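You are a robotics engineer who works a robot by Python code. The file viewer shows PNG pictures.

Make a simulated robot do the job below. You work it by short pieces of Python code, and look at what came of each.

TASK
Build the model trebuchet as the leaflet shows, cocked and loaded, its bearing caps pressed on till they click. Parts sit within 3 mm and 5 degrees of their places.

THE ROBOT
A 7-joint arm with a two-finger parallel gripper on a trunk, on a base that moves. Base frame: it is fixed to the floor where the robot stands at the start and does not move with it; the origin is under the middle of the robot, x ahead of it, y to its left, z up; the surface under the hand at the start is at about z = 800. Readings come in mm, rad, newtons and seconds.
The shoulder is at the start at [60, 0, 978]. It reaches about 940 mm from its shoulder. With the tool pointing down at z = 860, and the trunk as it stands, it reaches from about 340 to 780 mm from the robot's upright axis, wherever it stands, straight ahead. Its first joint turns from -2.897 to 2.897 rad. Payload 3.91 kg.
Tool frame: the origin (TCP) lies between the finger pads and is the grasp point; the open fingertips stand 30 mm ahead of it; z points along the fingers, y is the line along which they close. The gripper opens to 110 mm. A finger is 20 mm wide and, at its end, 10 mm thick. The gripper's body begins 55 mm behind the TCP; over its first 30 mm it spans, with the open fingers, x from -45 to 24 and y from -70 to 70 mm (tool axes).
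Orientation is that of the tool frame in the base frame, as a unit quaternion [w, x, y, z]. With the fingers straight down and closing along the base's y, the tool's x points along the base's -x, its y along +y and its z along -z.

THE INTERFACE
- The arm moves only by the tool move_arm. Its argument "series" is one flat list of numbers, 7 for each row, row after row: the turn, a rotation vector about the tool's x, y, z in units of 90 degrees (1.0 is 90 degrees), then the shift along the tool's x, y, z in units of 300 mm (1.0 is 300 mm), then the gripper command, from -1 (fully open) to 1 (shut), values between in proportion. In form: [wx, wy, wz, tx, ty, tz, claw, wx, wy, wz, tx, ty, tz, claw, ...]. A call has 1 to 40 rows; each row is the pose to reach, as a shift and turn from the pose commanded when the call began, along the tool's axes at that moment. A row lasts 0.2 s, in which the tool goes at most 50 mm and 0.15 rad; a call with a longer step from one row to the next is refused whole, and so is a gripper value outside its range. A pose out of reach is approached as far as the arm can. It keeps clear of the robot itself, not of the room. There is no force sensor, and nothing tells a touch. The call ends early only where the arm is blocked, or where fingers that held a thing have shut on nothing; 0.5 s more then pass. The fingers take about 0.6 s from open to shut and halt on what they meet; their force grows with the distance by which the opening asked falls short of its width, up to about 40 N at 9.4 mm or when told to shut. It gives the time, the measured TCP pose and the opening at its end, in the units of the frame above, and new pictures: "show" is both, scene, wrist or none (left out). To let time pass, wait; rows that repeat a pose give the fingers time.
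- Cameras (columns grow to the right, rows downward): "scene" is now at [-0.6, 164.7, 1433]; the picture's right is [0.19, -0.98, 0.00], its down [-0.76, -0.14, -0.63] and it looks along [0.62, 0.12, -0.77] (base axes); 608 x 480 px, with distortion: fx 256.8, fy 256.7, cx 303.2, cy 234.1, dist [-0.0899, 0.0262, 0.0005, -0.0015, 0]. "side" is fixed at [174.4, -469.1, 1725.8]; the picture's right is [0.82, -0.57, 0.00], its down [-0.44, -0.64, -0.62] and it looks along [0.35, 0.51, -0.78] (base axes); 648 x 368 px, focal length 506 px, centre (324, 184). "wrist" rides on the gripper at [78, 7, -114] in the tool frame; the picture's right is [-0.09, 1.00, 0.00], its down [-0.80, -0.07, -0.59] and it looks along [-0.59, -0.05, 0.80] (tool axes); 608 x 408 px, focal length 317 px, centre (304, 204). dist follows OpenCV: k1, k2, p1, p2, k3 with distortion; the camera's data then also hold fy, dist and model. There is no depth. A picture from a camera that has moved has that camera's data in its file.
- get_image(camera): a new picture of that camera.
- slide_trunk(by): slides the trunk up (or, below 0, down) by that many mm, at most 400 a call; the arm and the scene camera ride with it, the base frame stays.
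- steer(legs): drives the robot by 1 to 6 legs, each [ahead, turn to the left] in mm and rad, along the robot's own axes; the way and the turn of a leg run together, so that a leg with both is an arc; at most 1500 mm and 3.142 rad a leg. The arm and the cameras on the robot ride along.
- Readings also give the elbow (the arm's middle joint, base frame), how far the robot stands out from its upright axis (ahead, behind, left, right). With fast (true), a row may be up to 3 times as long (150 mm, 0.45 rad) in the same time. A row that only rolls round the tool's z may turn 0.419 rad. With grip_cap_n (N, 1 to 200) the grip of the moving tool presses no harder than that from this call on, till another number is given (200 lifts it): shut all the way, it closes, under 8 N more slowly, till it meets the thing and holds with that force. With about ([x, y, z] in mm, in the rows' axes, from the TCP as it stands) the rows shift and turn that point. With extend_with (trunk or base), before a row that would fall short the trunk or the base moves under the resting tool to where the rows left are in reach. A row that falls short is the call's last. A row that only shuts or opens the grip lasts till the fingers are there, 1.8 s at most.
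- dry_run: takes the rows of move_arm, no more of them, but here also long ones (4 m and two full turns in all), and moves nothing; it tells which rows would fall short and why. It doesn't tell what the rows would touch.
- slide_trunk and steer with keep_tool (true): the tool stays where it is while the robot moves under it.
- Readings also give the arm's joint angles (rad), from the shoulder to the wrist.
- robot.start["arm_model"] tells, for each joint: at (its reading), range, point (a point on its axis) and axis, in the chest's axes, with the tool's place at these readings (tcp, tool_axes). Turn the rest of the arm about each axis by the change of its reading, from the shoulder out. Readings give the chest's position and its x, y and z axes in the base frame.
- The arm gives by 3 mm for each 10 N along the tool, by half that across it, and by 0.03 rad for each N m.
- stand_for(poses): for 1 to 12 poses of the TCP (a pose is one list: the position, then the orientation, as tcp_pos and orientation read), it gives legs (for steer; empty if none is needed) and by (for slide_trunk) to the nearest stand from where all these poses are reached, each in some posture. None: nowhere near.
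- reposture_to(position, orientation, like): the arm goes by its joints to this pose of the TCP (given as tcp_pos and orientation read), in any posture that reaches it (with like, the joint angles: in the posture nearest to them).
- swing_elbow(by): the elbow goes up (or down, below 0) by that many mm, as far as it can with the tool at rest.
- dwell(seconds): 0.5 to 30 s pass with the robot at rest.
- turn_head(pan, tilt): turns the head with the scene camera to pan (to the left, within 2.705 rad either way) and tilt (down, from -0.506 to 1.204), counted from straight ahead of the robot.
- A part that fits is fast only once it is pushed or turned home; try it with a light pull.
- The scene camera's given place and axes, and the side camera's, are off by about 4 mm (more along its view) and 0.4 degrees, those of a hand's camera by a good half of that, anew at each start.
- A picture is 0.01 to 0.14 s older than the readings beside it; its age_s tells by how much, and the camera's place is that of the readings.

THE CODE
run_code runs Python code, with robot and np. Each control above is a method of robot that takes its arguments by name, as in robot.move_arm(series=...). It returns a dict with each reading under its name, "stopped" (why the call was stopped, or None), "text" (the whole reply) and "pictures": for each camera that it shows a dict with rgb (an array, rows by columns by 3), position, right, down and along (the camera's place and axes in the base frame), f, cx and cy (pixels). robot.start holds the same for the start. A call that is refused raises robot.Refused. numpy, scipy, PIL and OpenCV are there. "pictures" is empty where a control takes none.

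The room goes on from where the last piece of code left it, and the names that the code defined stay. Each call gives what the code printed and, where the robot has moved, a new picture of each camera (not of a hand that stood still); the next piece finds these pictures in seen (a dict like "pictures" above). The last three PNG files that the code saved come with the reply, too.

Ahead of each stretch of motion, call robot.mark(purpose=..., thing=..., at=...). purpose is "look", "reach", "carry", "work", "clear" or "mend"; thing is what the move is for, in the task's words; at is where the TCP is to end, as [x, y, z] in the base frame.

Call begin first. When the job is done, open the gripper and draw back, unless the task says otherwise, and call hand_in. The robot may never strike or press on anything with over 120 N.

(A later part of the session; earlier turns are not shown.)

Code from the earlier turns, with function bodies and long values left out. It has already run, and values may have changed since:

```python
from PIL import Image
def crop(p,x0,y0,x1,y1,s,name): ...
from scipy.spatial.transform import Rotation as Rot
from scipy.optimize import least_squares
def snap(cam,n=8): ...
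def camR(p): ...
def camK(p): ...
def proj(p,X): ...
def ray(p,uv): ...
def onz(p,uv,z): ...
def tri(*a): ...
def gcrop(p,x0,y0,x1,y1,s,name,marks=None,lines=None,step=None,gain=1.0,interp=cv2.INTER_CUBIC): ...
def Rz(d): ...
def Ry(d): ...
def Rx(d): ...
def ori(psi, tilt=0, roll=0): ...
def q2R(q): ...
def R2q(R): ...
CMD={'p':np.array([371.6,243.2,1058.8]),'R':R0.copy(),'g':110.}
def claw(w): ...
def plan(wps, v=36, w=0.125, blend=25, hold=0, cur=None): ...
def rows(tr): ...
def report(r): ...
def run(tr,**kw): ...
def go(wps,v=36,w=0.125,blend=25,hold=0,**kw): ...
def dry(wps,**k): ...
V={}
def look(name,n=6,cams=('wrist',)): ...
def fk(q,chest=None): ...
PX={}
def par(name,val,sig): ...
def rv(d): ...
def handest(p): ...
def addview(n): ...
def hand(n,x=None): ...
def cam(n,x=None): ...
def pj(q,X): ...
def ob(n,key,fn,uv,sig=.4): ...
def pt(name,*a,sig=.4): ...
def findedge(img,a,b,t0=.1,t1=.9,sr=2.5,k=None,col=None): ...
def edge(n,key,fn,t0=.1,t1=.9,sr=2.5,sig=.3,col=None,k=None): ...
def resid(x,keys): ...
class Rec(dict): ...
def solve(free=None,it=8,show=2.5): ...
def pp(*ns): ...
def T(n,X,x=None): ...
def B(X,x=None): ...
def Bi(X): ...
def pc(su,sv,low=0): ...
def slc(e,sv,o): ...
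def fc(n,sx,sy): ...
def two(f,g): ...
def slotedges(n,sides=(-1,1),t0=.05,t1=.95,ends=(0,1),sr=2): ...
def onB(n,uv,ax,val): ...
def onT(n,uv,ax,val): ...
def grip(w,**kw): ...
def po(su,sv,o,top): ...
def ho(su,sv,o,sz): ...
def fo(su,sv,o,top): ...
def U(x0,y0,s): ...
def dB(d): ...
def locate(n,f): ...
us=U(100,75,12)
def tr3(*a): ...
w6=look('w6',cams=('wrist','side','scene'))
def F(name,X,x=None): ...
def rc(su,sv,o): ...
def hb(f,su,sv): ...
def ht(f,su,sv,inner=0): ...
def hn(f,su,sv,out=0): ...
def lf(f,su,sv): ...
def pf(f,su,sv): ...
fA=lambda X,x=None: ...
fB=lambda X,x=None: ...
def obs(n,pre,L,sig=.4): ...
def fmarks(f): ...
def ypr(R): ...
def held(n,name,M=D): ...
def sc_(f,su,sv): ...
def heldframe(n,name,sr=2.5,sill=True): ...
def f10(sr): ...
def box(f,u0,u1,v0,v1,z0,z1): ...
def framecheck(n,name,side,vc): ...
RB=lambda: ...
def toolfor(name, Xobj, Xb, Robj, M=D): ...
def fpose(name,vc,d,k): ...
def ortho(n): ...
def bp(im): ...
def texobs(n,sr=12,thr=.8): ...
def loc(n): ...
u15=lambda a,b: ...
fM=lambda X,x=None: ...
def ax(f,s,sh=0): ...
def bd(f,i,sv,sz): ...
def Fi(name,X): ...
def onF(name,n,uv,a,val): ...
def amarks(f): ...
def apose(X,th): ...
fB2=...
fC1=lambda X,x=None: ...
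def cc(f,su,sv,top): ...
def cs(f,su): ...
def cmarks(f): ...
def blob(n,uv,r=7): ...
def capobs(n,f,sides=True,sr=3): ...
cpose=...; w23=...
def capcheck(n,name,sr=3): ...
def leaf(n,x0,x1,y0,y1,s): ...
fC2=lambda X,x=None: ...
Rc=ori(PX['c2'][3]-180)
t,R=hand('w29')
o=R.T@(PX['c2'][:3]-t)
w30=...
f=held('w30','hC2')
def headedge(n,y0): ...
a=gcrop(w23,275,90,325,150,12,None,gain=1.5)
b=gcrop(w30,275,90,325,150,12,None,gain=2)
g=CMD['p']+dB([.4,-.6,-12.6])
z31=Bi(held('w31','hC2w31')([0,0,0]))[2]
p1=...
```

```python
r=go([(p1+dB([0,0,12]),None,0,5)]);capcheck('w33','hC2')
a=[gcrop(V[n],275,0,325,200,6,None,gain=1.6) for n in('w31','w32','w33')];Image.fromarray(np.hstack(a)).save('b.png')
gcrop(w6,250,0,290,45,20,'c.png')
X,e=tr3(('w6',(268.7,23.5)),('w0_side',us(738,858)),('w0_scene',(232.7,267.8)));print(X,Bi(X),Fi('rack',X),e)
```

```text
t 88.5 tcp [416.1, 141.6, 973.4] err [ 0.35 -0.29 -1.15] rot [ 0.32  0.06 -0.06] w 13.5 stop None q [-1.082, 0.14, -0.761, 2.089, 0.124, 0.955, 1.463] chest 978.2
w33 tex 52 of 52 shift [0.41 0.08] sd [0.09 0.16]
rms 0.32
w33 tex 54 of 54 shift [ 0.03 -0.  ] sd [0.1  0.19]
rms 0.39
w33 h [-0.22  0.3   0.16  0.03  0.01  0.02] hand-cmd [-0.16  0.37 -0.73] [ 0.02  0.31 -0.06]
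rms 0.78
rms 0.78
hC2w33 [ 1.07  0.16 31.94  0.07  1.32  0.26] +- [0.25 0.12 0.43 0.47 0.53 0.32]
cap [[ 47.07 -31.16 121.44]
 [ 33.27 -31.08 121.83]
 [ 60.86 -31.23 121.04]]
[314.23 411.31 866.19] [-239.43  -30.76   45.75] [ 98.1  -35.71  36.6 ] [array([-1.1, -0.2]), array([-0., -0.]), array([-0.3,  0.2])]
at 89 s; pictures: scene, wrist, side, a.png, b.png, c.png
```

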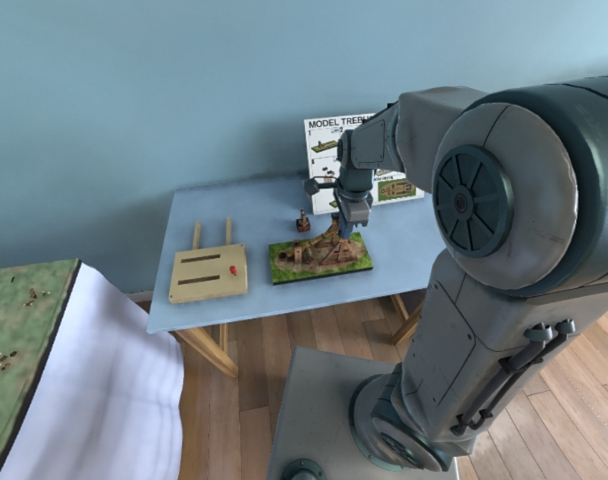

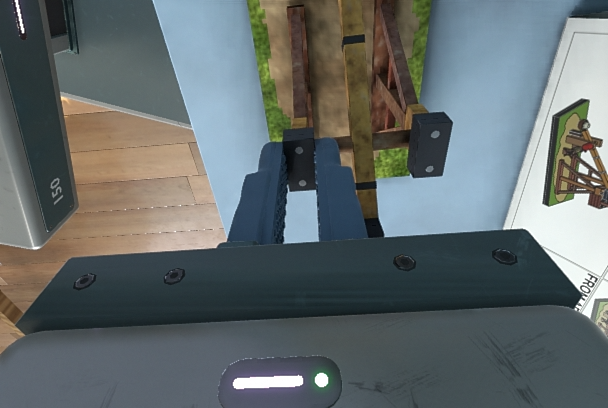

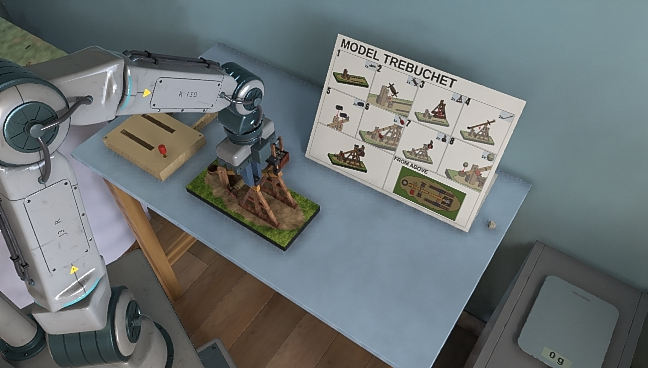

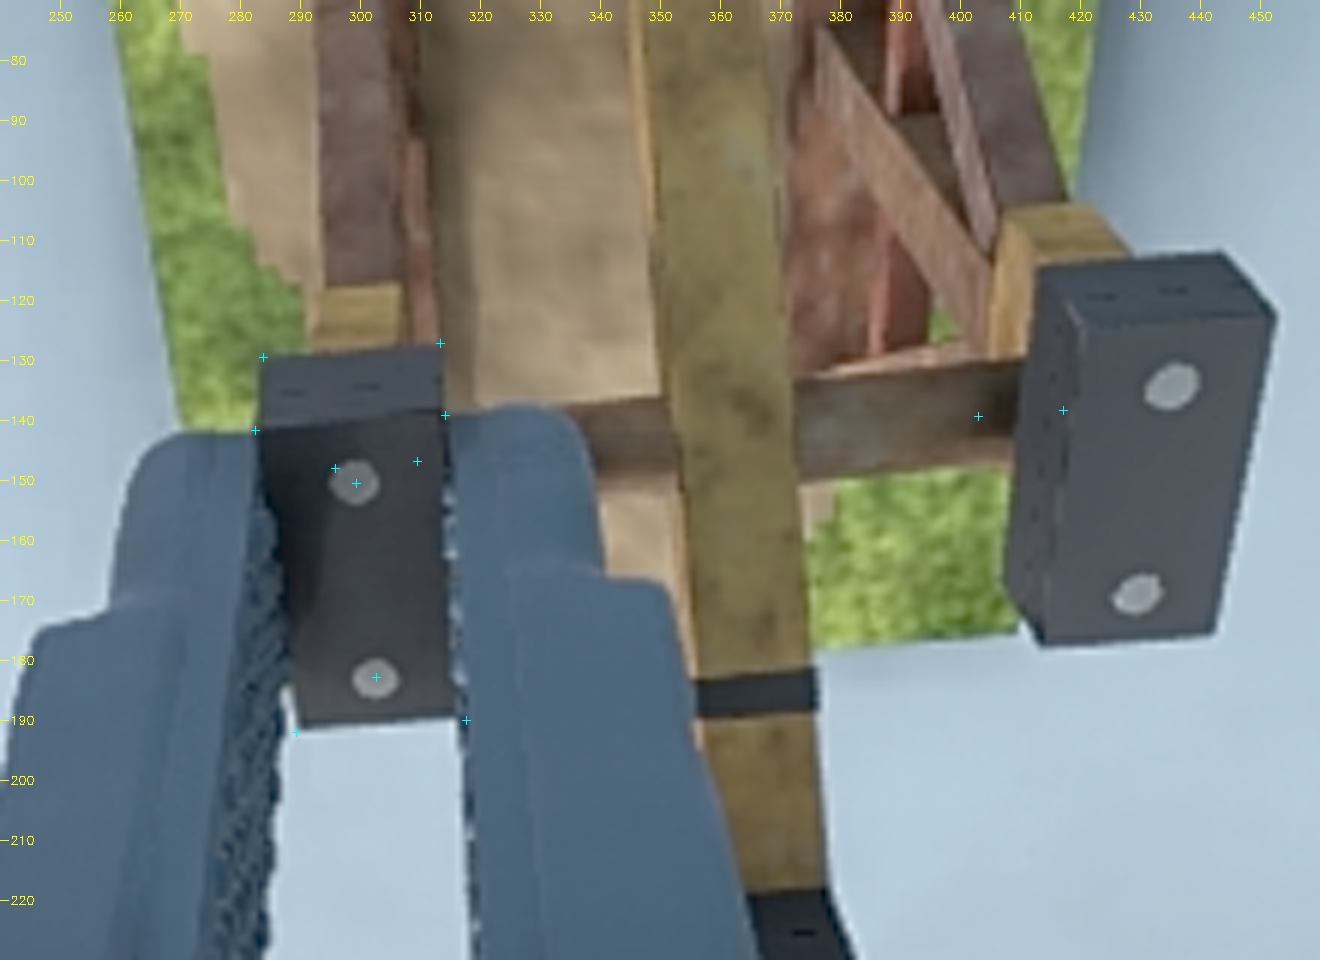

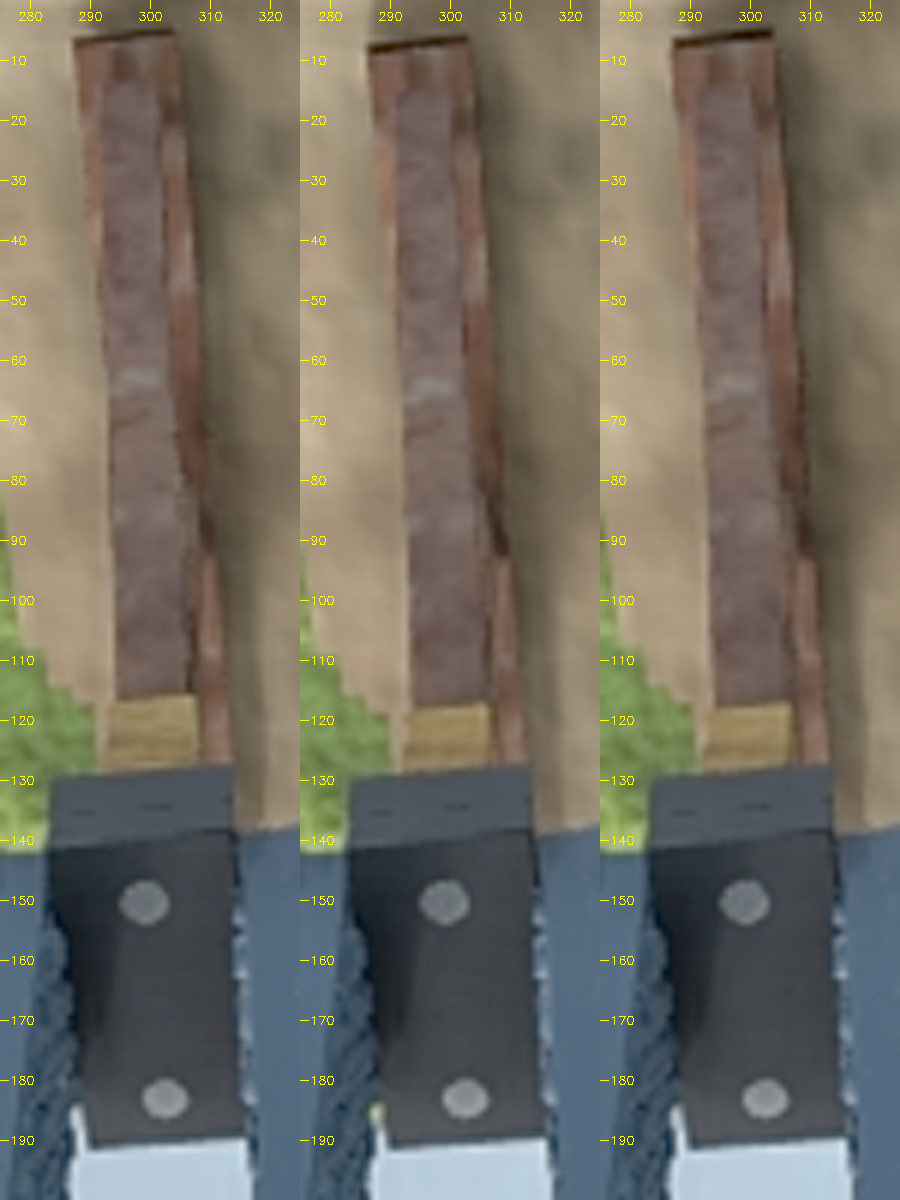

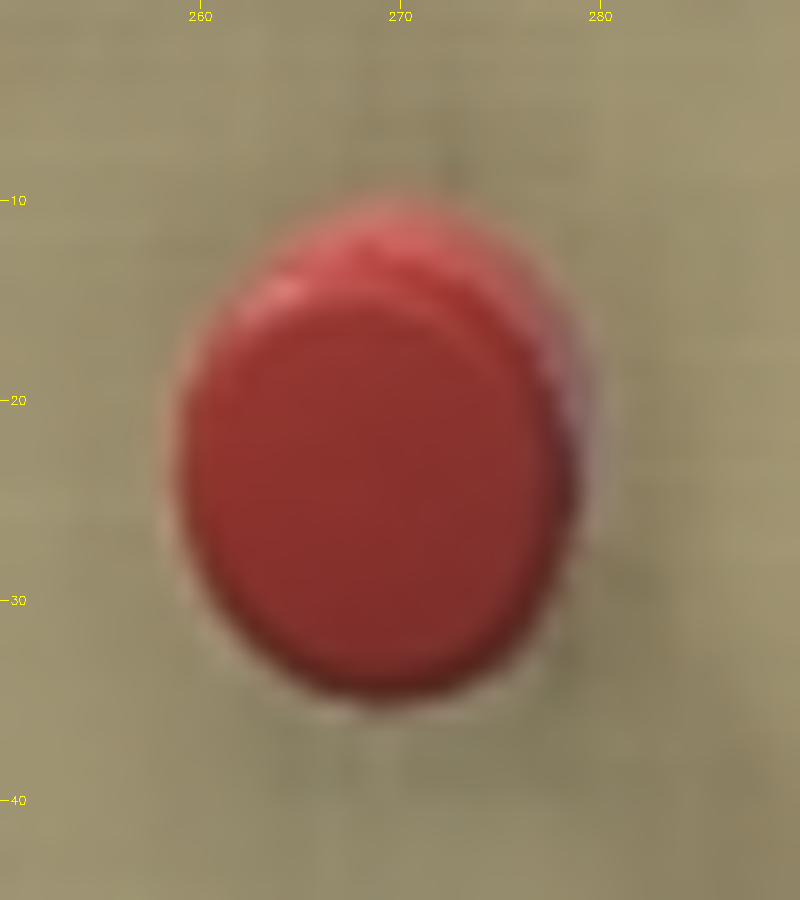

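```python
pt('pintop',('w6',(268.6,25.0)),('w0_side',us(738,858)),('w0_scene',(232.7,267.8)),sig=.4);solve(['pintop']);PT=PX['pintop'];print(PT,Bi(PT),Fi('rack',PT))
PSI=PX['base'][3]+90
Rk=ori(-20,-50);gk=PT-[0,0,5.5]-22.5*Rk[:,2]
Ri=ori(PSI,40);gi=B([-64.9,-31.5,56.3])-22.5*Ri[:,2]
pz=p1+[0,0,9.3]
W1=[(pz+[0,0,45],None,23),(B([-110,-20,190]),ori(-45,-22),30),(gk-50*Rk[:,2],Rk,34),(gk,Rk,30)]
W2=[(gk+[0,0,60],Rk,0),(B([-150,-70,135]),ori(0,-5),0),(gi+dB([0,-60,15]),Ri,0),(gi+dB([0,-50,0]),Ri,0),(gi,Ri,0)]
dry(W1);dry(W1+W2)
gcrop(cam('w6_side'),150,135,178,165,30,'a.png',marks=[PT,PT-[0,0,20],PT-[0,0,36.5]])
```

```text
rms 0.69
[314.52 412.68 864.82] [-240.61  -30.     44.37] [ 96.93 -34.95  35.23]
14 every row is in reach
31 would fall short: row 28, 29, 30, 31 (row 28: joint 4 at its end (1 is at the shoulder); short by 17.0 mm and 0.122 rad; the last pose is in reach with the trunk moved by -50.0 mm; with extend_with the robot looks for a place from which the rows are in reach)
at 89 s; pictures: scene, wrist, side, a.png
```

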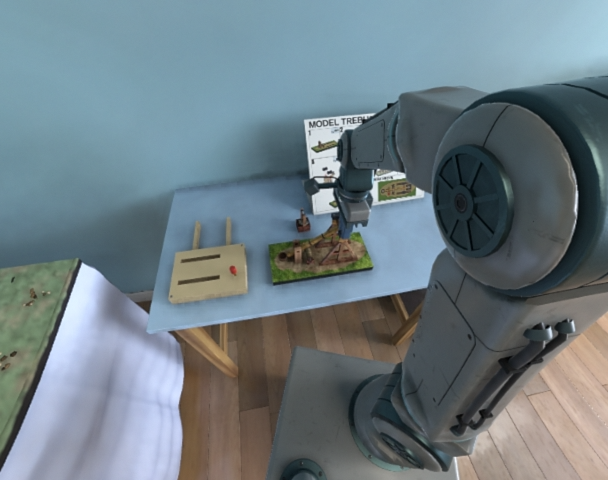

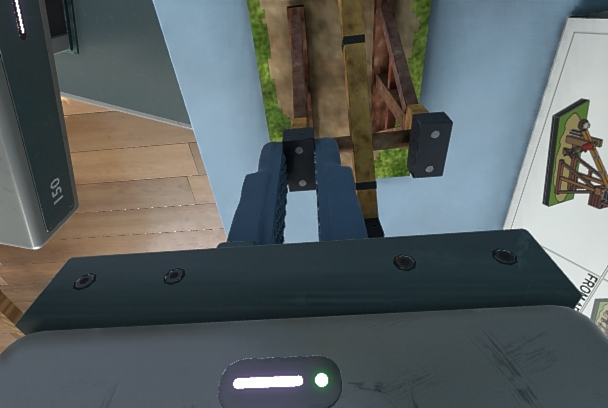

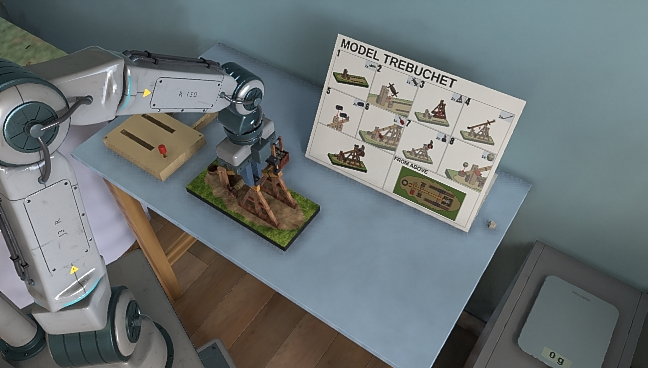

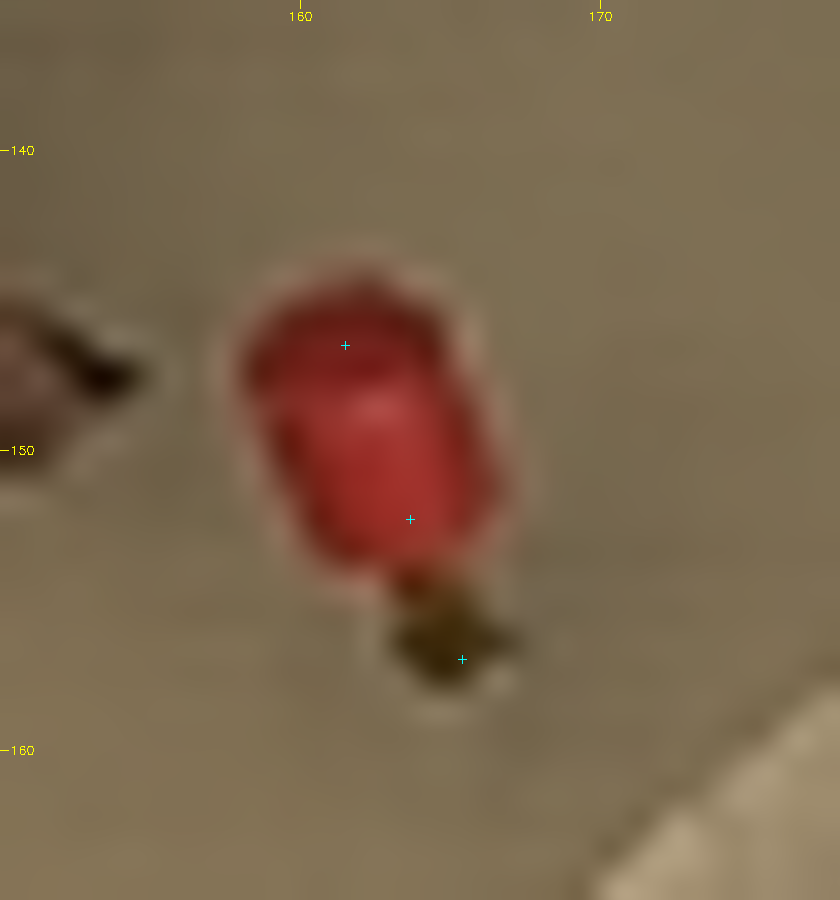

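```python
def ik(p,R,q0,cz=978):
    f=lambda q:np.r_[fk(q)[0]+[0,0,cz]-p,200*Rot.from_matrix(fk(q)[1]@R.T).as_rotvec(),.5*(q-q0)]
    return least_squares(f,np.array(q0,float)).x
for tl,pk in((35,-20),(30,-20),(30,-45),(25,-45)):
    Rk=ori(pk,tl-90);gk=PT-[0,0,5.5]-22.5*Rk[:,2];Ri=ori(PSI,tl);gi=B([-64.9,-31.5,56.3])-22.5*Ri[:,2]
    W1=[(pz+[0,0,45],None,23),(B([-110,-20,190]),ori(-55,-22),30),(gk-50*Rk[:,2],Rk,34),(gk,Rk,30)]
    W2=[(gk+[0,0,60],Rk,0),(B([-150,-70,135]),ori(0,-5),0),(gi+dB([0,-52,12]),Ri,0),(gi+dB([0,-45,0]),Ri,0),(gi,Ri,0)]
    print(tl,pk);dry(W1+W2);q=np.array(r['joint angles']);Q=[]
    for p_,R_,_ in plan(W1+W2): q=ik(p_,R_,q);Q.append(q)
    print(np.min(Q,0),np.max(Q,0),Q[13],Q[-1])
```

```text
35 -20
32 would fall short: row 30 (row 30: joint 4 at its end (1 is at the shoulder); short by 17.0 mm and 0.087 rad; another posture of the arm reaches the last pose; with extend_with the robot looks for a place from which the rows are in reach)
[-1.34 -0.03 -0.76  1.57 -1.86  0.21  0.54] [-0.82  0.78 -0.27  2.63  0.91  1.6   2.26] [-0.85  0.78 -0.27  1.62  0.91  1.56  0.54] [-1.23  0.12 -0.44  2.53 -1.86  0.21  2.25]
30 -20
33 every row is in reach
[-1.32 -0.02 -0.76  1.55 -1.24  0.17  0.52] [-0.79  0.82 -0.24  2.57  0.94  1.66  1.66] [-0.79  0.82 -0.26  1.55  0.92  1.66  0.54] [-1.21  0.12 -0.45  2.48 -1.14  0.17  1.51]
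30 -45
33 every row is in reach
[-1.35 -0.02 -0.76  1.9  -1.24  0.16  0.53] [-0.79  0.68 -0.3   2.57  1.23  1.42  1.66] [-0.84  0.64 -0.3   1.92  1.23  1.38  0.56] [-1.24  0.12 -0.48  2.48 -1.13  0.16  1.5 ]
25 -45
34 every row is in reach
[-1.33 -0.   -0.76  1.89 -0.68  0.22  0.49] [-0.75  0.72 -0.28  2.51  1.27  1.48  1.51] [-0.79  0.72 -0.28  1.91  1.27  1.45  0.49] [-1.17  0.13 -0.43  2.42 -0.51  0.22  0.86]
at 89 s; pictures: scene, wrist, side
```

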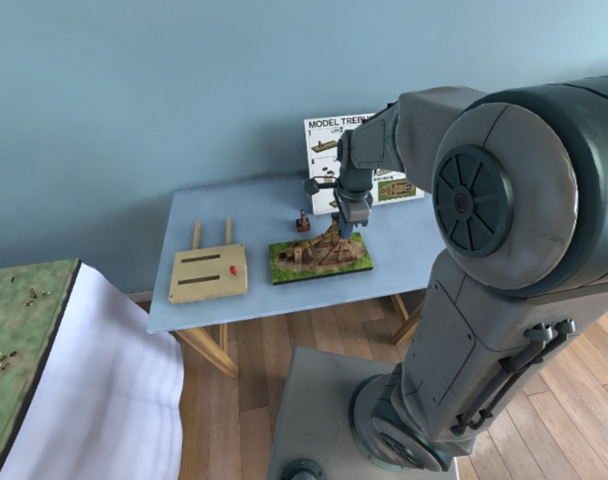

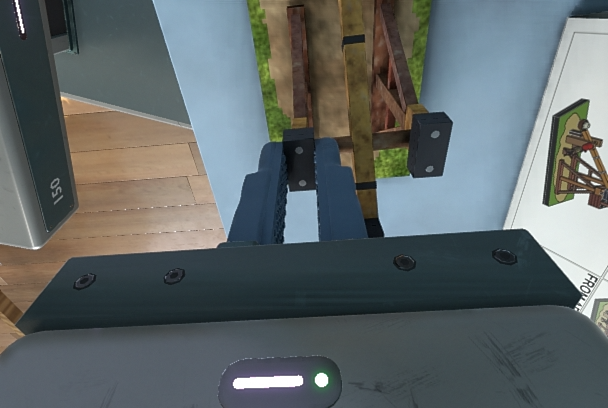

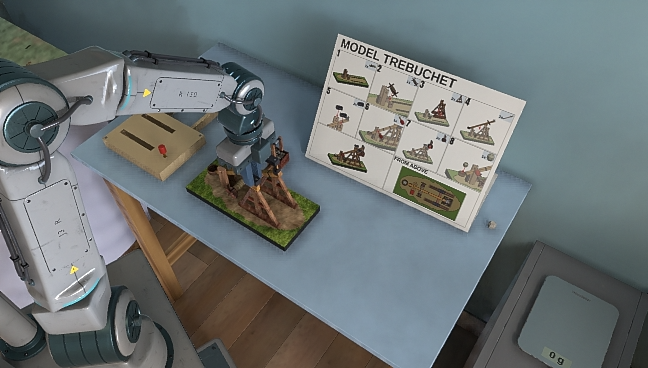

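```python
def Rins(tl,rho): return RB()@Ry(-rho)@RB().T@ori(PSI,tl)
for tl,pk,rho in((38,5,25),(40,5,30),(38,15,30)):
    Rk=ori(pk,tl-90);gk=PT-[0,0,5.5]-22.5*Rk[:,2];Ri=Rins(tl,rho);gi=B([-64.9,-31.5,56.3])-22.5*Ri[:,2]
    W1=[(pz+[0,0,50],None,23),(B([-120,-15,195]),ori(-30,-15),30),(gk-50*Rk[:,2],Rk,34),(gk,Rk,30)]
    W2=[(gk+[0,0,60],Rk,0),(B([-160,-70,125]),Rins(-8,12),0),(gi+dB([-5,-52,12]),Ri,0),(gi+dB([0,-45,0]),Ri,0),(gi,Ri,0)]
    print(tl,pk,rho,Ri[:,2]@RB());dry(W1+W2);q=np.array(r['joint angles']);Q=[]
    for p_,R_,_ in plan(W1+W2): q=ik(p_,R_,q);Q.append(q)
    print(np.min(Q,0),np.max(Q,0),Q[-3],Q[-1])
```

```text
38 5 25 [ 0.33  0.62 -0.71]
34 every row is in reach
[-1.62  0.08 -0.76  1.27 -1.41  0.57  0.42] [-0.87  0.89 -0.22  2.54  0.64  1.8   1.82] [-1.62  0.19 -0.51  2.54 -1.36  0.65  1.82] [-1.55  0.28 -0.55  2.46 -1.41  0.57  1.8 ]
40 5 30 [ 0.38  0.64 -0.66]
34 every row is in reach
[-1.66  0.08 -0.76  1.3  -1.44  0.63  0.43] [-0.89  0.88 -0.23  2.53  0.63  1.76  1.84] [-1.66  0.24 -0.52  2.53 -1.37  0.71  1.84] [-1.59  0.32 -0.56  2.45 -1.44  0.63  1.82]
38 15 30 [ 0.39  0.62 -0.68]
35 every row is in reach
[-1.65  0.08 -0.76  1.15 -1.36  0.63  0.37] [-0.9   0.95 -0.2   2.51  0.55  1.89  1.77] [-1.65  0.25 -0.52  2.51 -1.32  0.7   1.77] [-1.58  0.32 -0.56  2.43 -1.36  0.63  1.74]
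at 89 s; pictures: scene, wrist, side
```

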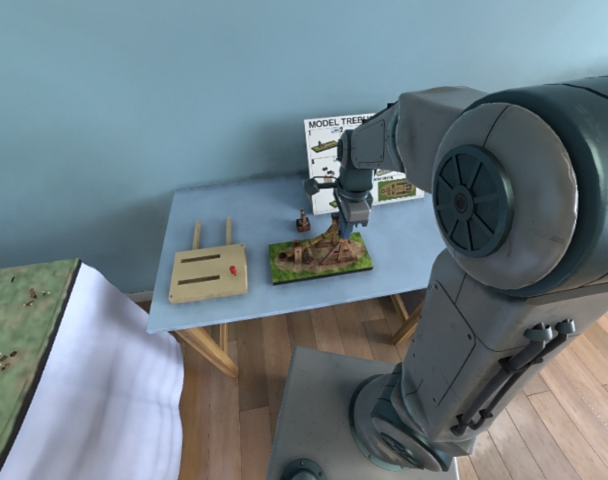

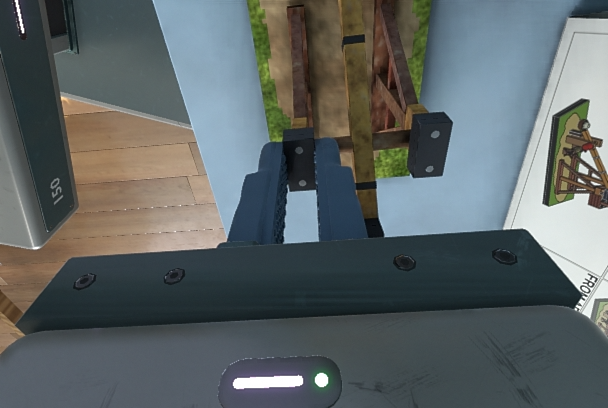

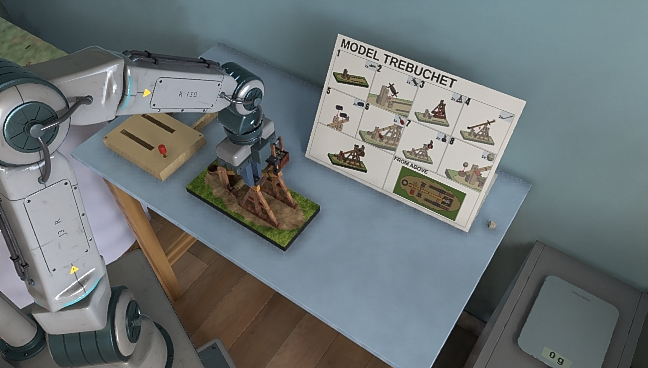

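```python
TL,RHO=37,32
r=go([(p1+[0,0,6],None,0,4)]);R=CMD['R']
r=run([(pz,R,0)])
robot.mark(purpose='clear',thing='second bearing cap',at=list(pz+[0,0,50]))
r=grip(23)
Rk=ori(0,TL-90);gk=PT-[0,0,4]-22.5*Rk[:,2]
robot.mark(purpose='reach',thing='trigger pin',at=list(gk))
r=go([(pz+[0,0,28],R,23,20),(B([10,-31,200]),ori(-60,-4),26),(B([-130,-10,170]),ori(-25,-26),32),(gk-45*Rk[:,2],Rk,32,28)],blend=20)
w34=look('w34',cams=('wrist','side','scene'));addview('w34')
gcrop(cam('w34'),230,50,380,250,6,'a.png',marks=[PT,PT-[0,0,18],PT-[0,0,35.2]],gain=1.3)
gcrop(V['w34_side'],195,145,300,235,12,'b.png',gain=1.3)
```

```text
t 89.3 tcp [415.7, 143.0, 971.8] err [-0.05  1.11  3.25] rot [ 0.25 -0.04 -0.06] w 13.5 stop None q [-1.082, 0.145, -0.759, 2.091, 0.126, 0.948, 1.463] chest 978.5
t 89.7 tcp [415.7, 143.1, 971.9] err [-0.05  1.21  0.05] rot [ 0.16  0.03 -0.06] w 13.5 stop None q [-1.082, 0.143, -0.759, 2.091, 0.124, 0.949, 1.464] chest 978.2
t 90.3 tcp [415.6, 141.4, 972.2] err [-0.15 -0.49  0.35] rot [ 0.16  0.03 -0.06] w 22.8 stop None q [-1.08, 0.145, -0.759, 2.093, 0.124, 0.948, 1.463] chest 978.2
t 93.8 tcp [366.6, 412.8, 902.3] err [-1.83  0.12  0.86] rot [ 0.1  -0.13  0.21] w 30.4 stop None q [-0.888, 0.895, -0.291, 1.295, 0.717, 1.81, 0.464] chest 978.1
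at 94 s; pictures: scene, wrist, side, a.png, b.png
```

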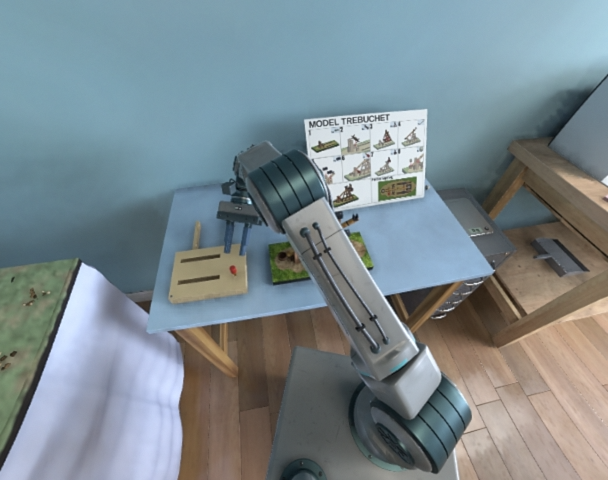

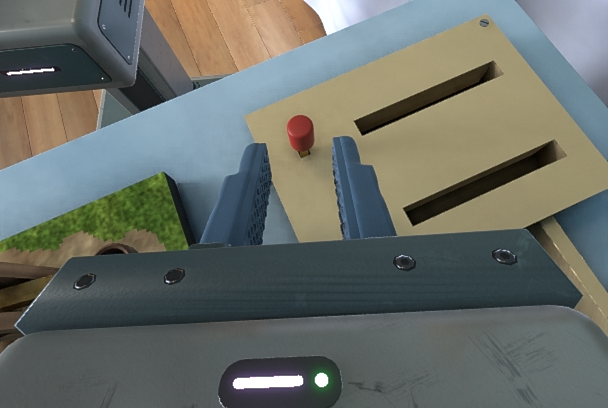

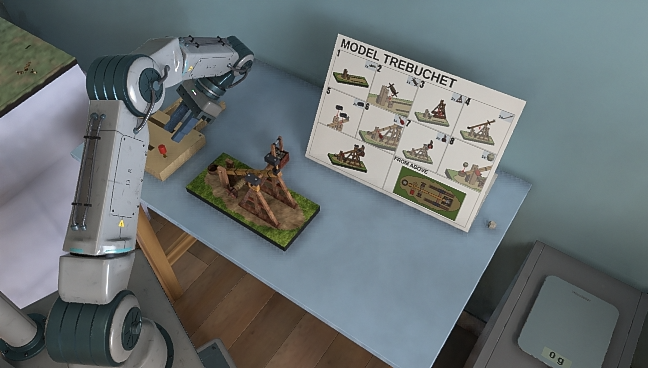

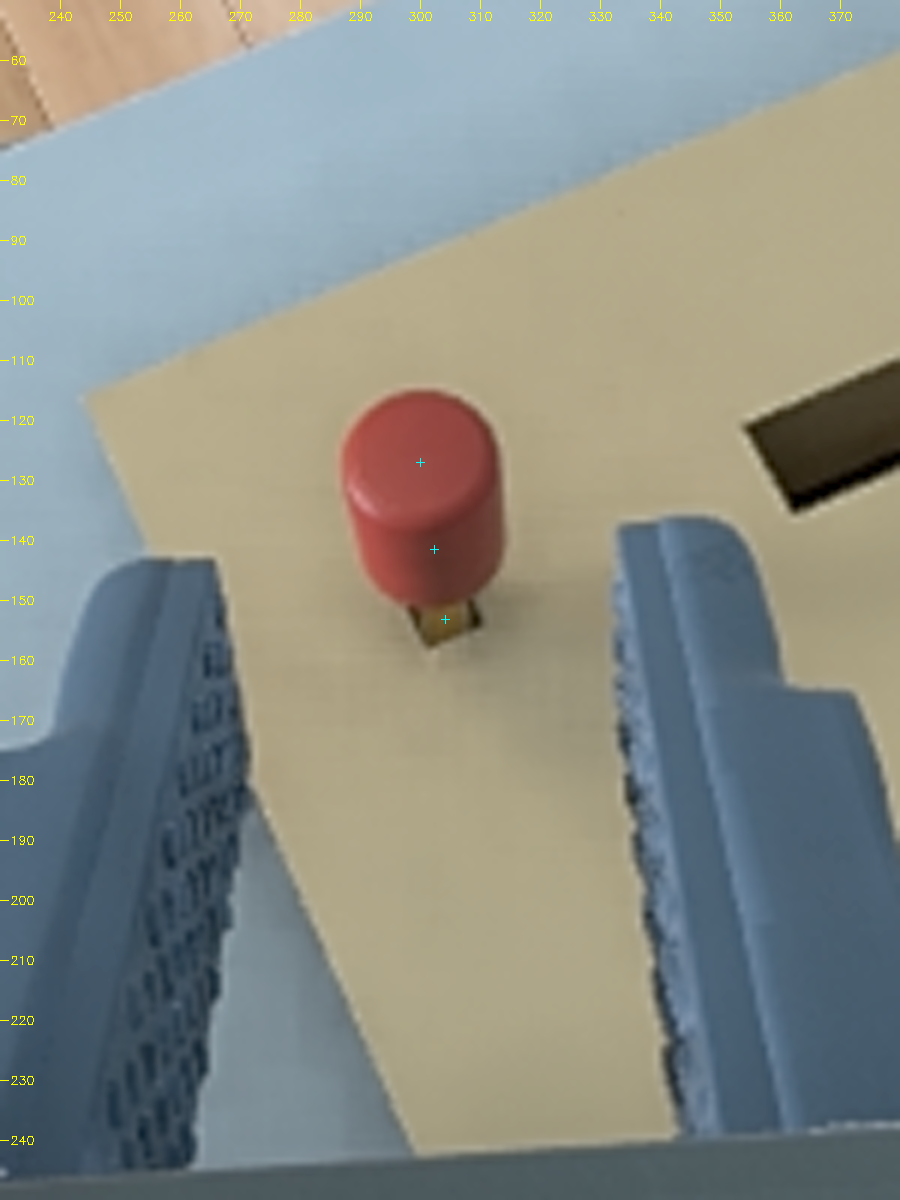

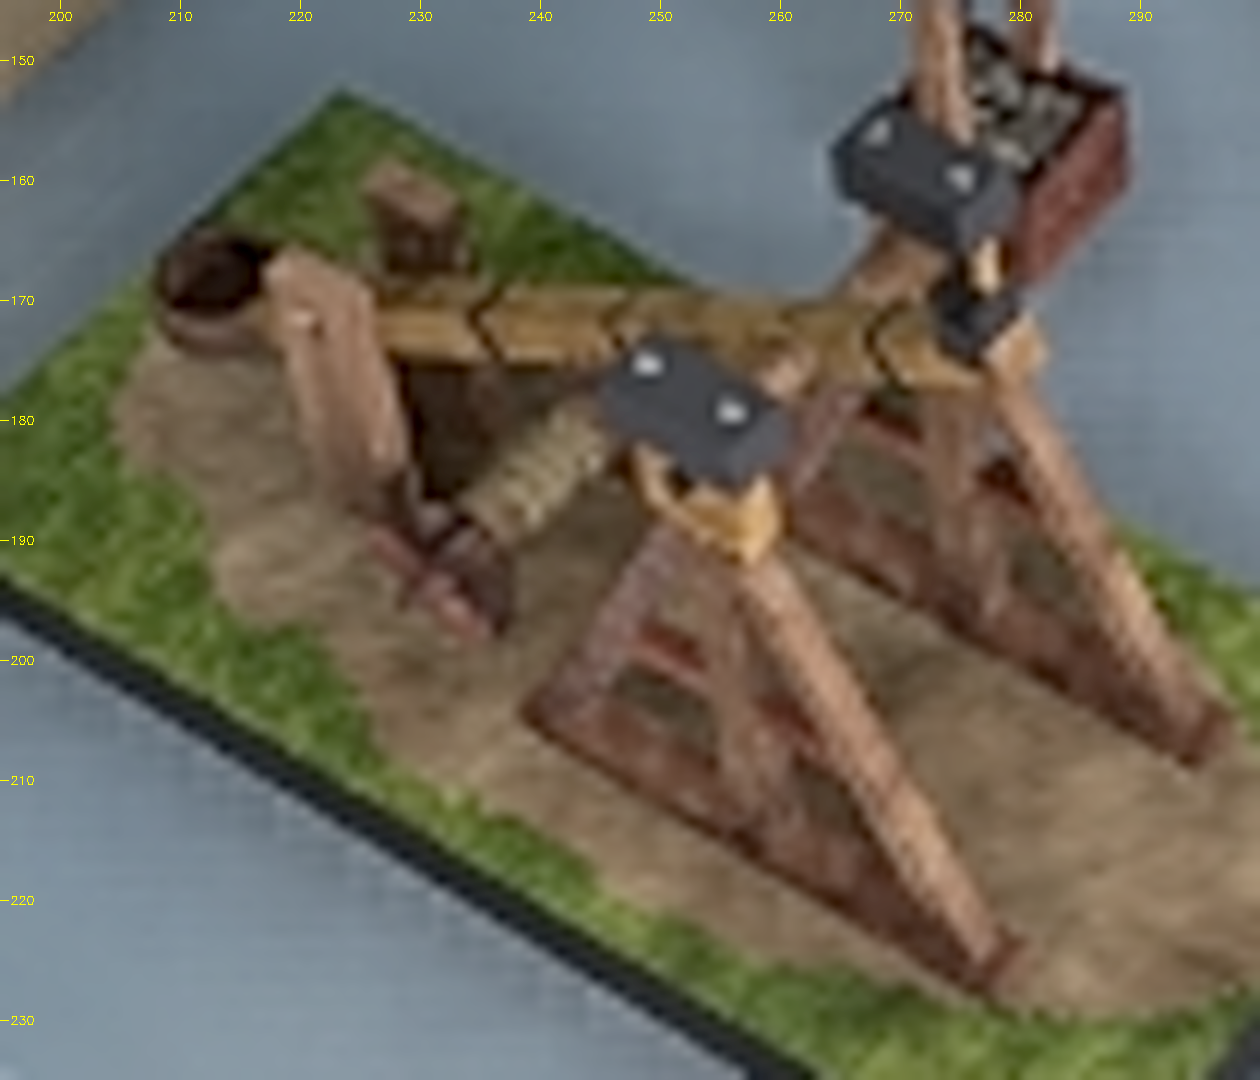

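```python
u34=U(230,50,6)
obs('w34','rk',[(rc(1,-1,-1),u34(743,426)),(rc(1,-1,1),u34(793,517))],.4);pt('scr2',('w34',(484.3,23)),sig=.6)
for sv in(-1,1):
    for o in(-1,1): edge('w34',f're{sv}{o}',two(rc(1,sv,o),rc(-1,sv,o)),.05,.85,2.5)
pt('pintop',('w34',u34(421,458)),sig=.4)
pt('pinbot',('w34',u34(433,543)),('w6',(269.9,20.3)),sig=.4)
solve(['pintop','pinbot','h_w34','h_w6','rack','scr2','h_w7','h_w8','h_w15'],show=3);pp('h_w34','rack');PT=PX['pintop'];print(PT,Fi('rack',PT),Fi('rack',PX['pinbot']))
print('hole',onF('rack','w34',u34(428,650),2,0),onF('rack','w34',u34(485,626),2,0))
def cyl(A,Bq,r,n=24):
    A=np.array(A);Bq=np.array(Bq);d=(Bq-A)/np.linalg.norm(Bq-A);e1=np.cross(d,[.3,.5,.8]);e1/=np.linalg.norm(e1);e2=np.cross(d,e1);a=np.linspace(0,2*np.pi,n+1)
    c=r*(np.outer(np.cos(a),e1)+np.outer(np.sin(a),e2));return [A+c,Bq+c]
gcrop(cam('w34'),275,105,330,165,16,'a.png',lines=cyl(PT,PT-[0,0,18],7.5),gain=1.3)
```

```text
rms 0.67
h_w34 [ 0.79 -0.12  0.01 -0.   -0.03 -0.03] +- [0.15 0.18 0.25 0.07 0.07 0.06]
rack [312.55 515.64 829.8  -69.1 ] +- [0.08 0.11 0.22 0.06]
[314.66 412.67 864.45] [ 96.96 -34.76  34.65] [ 97.46 -35.32  16.31]
hole [100.6  -31.36   0.  ] [ 93.5  -31.26   0.  ]
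at 94 s; pictures: a.png
```

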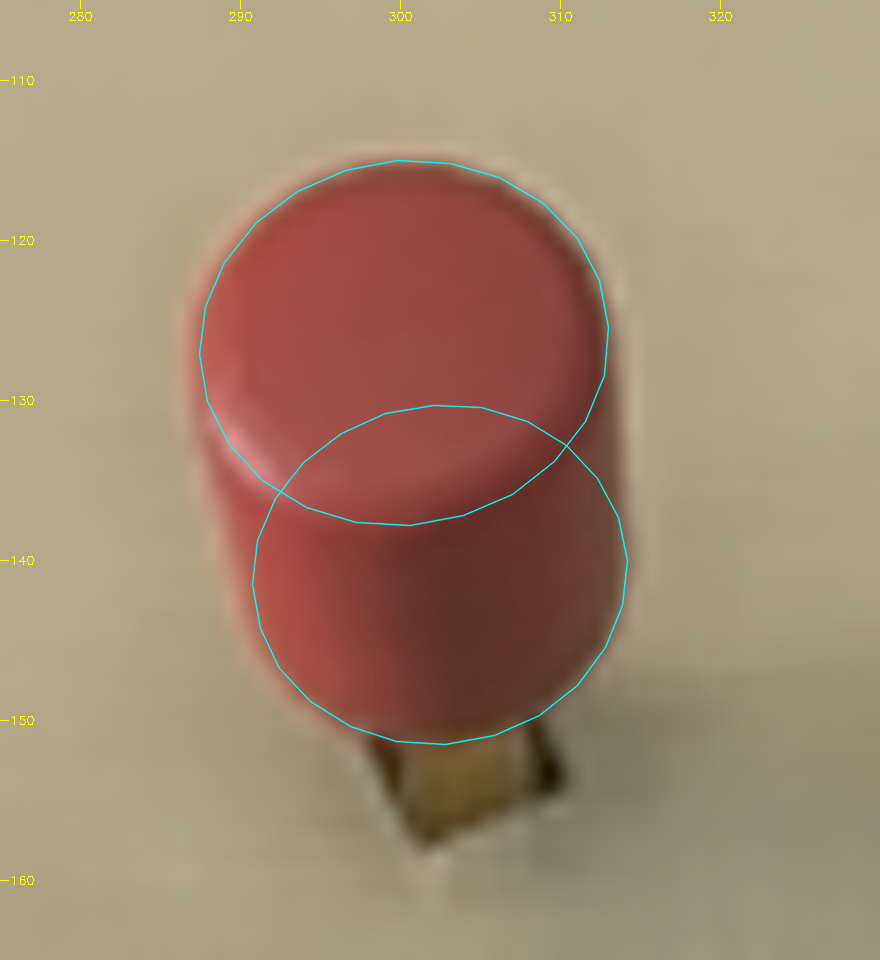

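```python
gk=PT-[0,0,4.1]-22.5*Rk[:,2]
r=go([(gk-12*Rk[:,2],Rk,28,18),(gk+[.3,0,0],Rk,27,8)],blend=4)
w35=look('w35');addview('w35')
def rackedges(n,sr):
    for sv in(-1,1):
        for o in(-1,1): edge(n,f're{sv}{o}',two(rc(1,sv,o),rc(-1,sv,o)),.15,.7,sr)
        edge(n,f'ren{sv}',two(rc(1,sv,-1),rc(1,sv,1)),.2,.8,sr)
locate('w35',lambda sr:rackedges('w35',sr))
t,R=hand('w35');KF=np.array([PT[0],PT[1],PX['rack'][2]+15.8]);o=R.T@(KF-t);print(o,R.T@(PT-[0,0,4.1]-t))
a=gcrop(cam('w35'),255,115,345,225,8,'a.png',lines=cyl(PT,PT-[0,0,18],7.5),gain=1.3)
# pin frame: origin at the knob's front, its y along the shaft
MP=ori(90,TL).T
print(MP@[0,1,0],R.T@[0,0,-1])
if abs(o[1])<1.5:
    r=grip(0);look('w36');addview('w36')
```

```text
t 95.1 tcp [333.1, 413.3, 873.6] err [ 0.17  0.63 -0.29] rot [ 0.15  0.08 -0.2 ] w 27.5 stop None q [-0.929, 0.873, -0.276, 1.435, 0.728, 1.698, 0.429] chest 978.1
rms 2.82
rms 0.62
w35 h [-0.05 -0.03  0.05  0.    0.01  0.07] hand-cmd [ 0.11 -0.01 -0.08] [ 0.07  0.1  -0.11]
[-11.5    0.01  31.6 ] [ 0.27  0.04 22.71]
[-0.8  0.   0.6] [-0.8 -0.   0.6]
t 95.7 tcp [333.3, 413.4, 873.5] err [ 0.37  0.73 -0.39] rot [ 0.15  0.08 -0.2 ] w 14.2 stop None q [-0.929, 0.873, -0.276, 1.433, 0.726, 1.698, 0.429] chest 978.1
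at 96 s; pictures: scene, wrist, side, a.png
```

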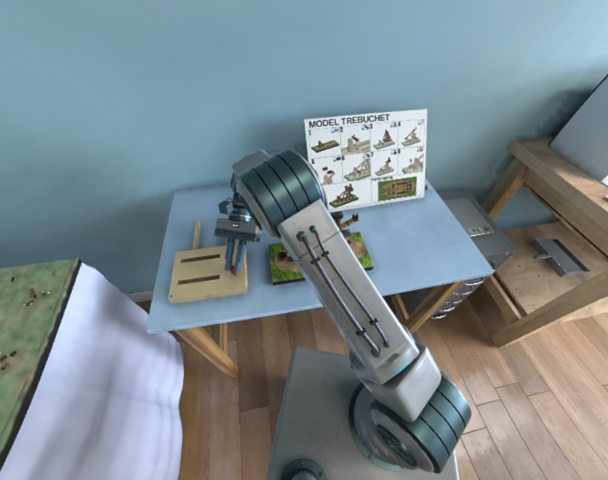

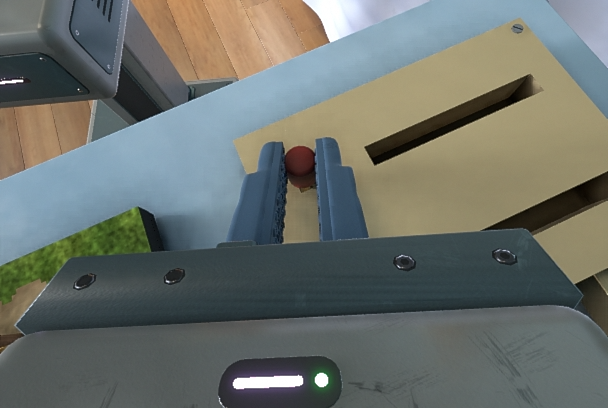

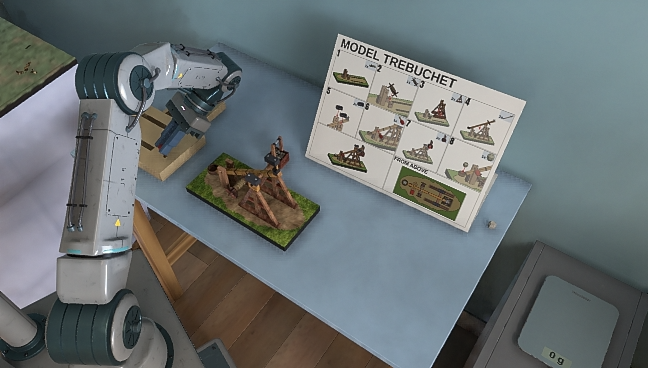

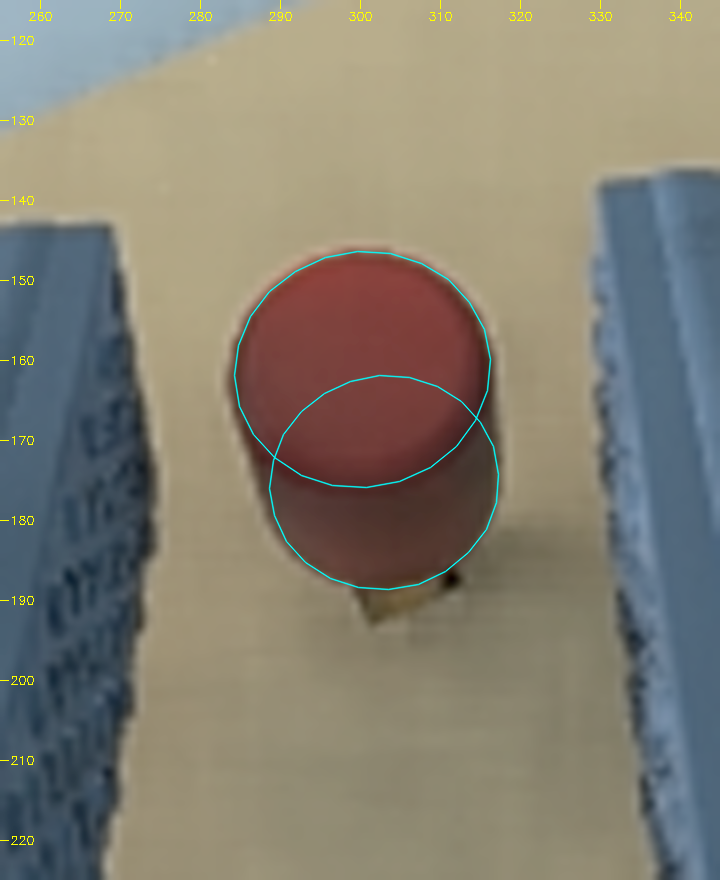

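```python
par('hP',[o[0],0,o[2],0,0,0],np.array([.4,.3,.4,.7,2,.7]))
def ppose(X,Ro=np.eye(3)): p,R=toolfor('hP',[0,0,0],X,Ro@Ry(-RHO),MP);return (p,R,0)
HU,HZ=PX['post'][0],PX['hole'][0];print(HU,HZ,ypr(ppose([0,0,0])[1]@Rins(TL,RHO).T))
robot.mark(purpose='carry',thing='trigger pin',at=list(ppose([HU,-17.3,HZ])[0]))
r=go([(CMD['p']+[0,0,32],None,0,12),(CMD['p']+[0,0,60],None,0),(B([-160,-70,130]),Rins(-8,14),0),ppose([HU-8,-73,HZ+12]),ppose([HU,-67,HZ])+(10,)],blend=18)
w37=look('w37',cams=('wrist','side','scene'));addview('w37');loc('w37')
f=held('w37','hP',MP)
hm=lambda:[ho(a,-1,1,b)(PX) for a in(-1,1) for b in(-1,1)]+[po(a,-1,1,b)(PX) for a in(-1,1) for b in(0,1)]
gcrop(cam('w37'),260,120,350,240,10,'a.png',lines=cyl(f([0,-18.8,0]),f([0,-.8,0]),7.5)+cyl(f([0,38,0]),f([0,39,0]),2.8)[1:],marks=hm(),gain=1.4)
gcrop(cam('w37_side'),180,150,250,210,15,'b.png',marks=f([[0,-19,0],[0,0,0],[0,39,0]]),gain=1.3)
gcrop(cam('w37_scene'),270,230,330,290,15,'c.png',marks=f([[0,-19,0],[0,0,0],[0,39,0]]),gain=1.3)
```

```text
-64.91826648300487 56.233317932412845 [-0.  0. -0.]
t 100.2 tcp [312.0, 234.0, 891.5] err [-0.62 -0.35 -0.71] rot [-0.09  0.34  0.3 ] w 14.2 stop None q [-1.845, 0.284, -0.703, 2.524, -1.243, 0.672, 1.726] chest 978.0
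w37 tex 222 of 225 shift [0.02 0.13] sd [0.17 0.17]
rms 0.19
w37 tex 247 of 251 shift [-0.04  0.02] sd [0.17 0.18]
rms 0.19
w37 h [-0.04  0.1  -0.02 -0.02  0.01 -0.07] hand-cmd [ 0.42 -0.54  0.16] [-0.21  0.02  0.22]
at 100 s; pictures: scene, wrist, side, a.png, b.png, c.png
```

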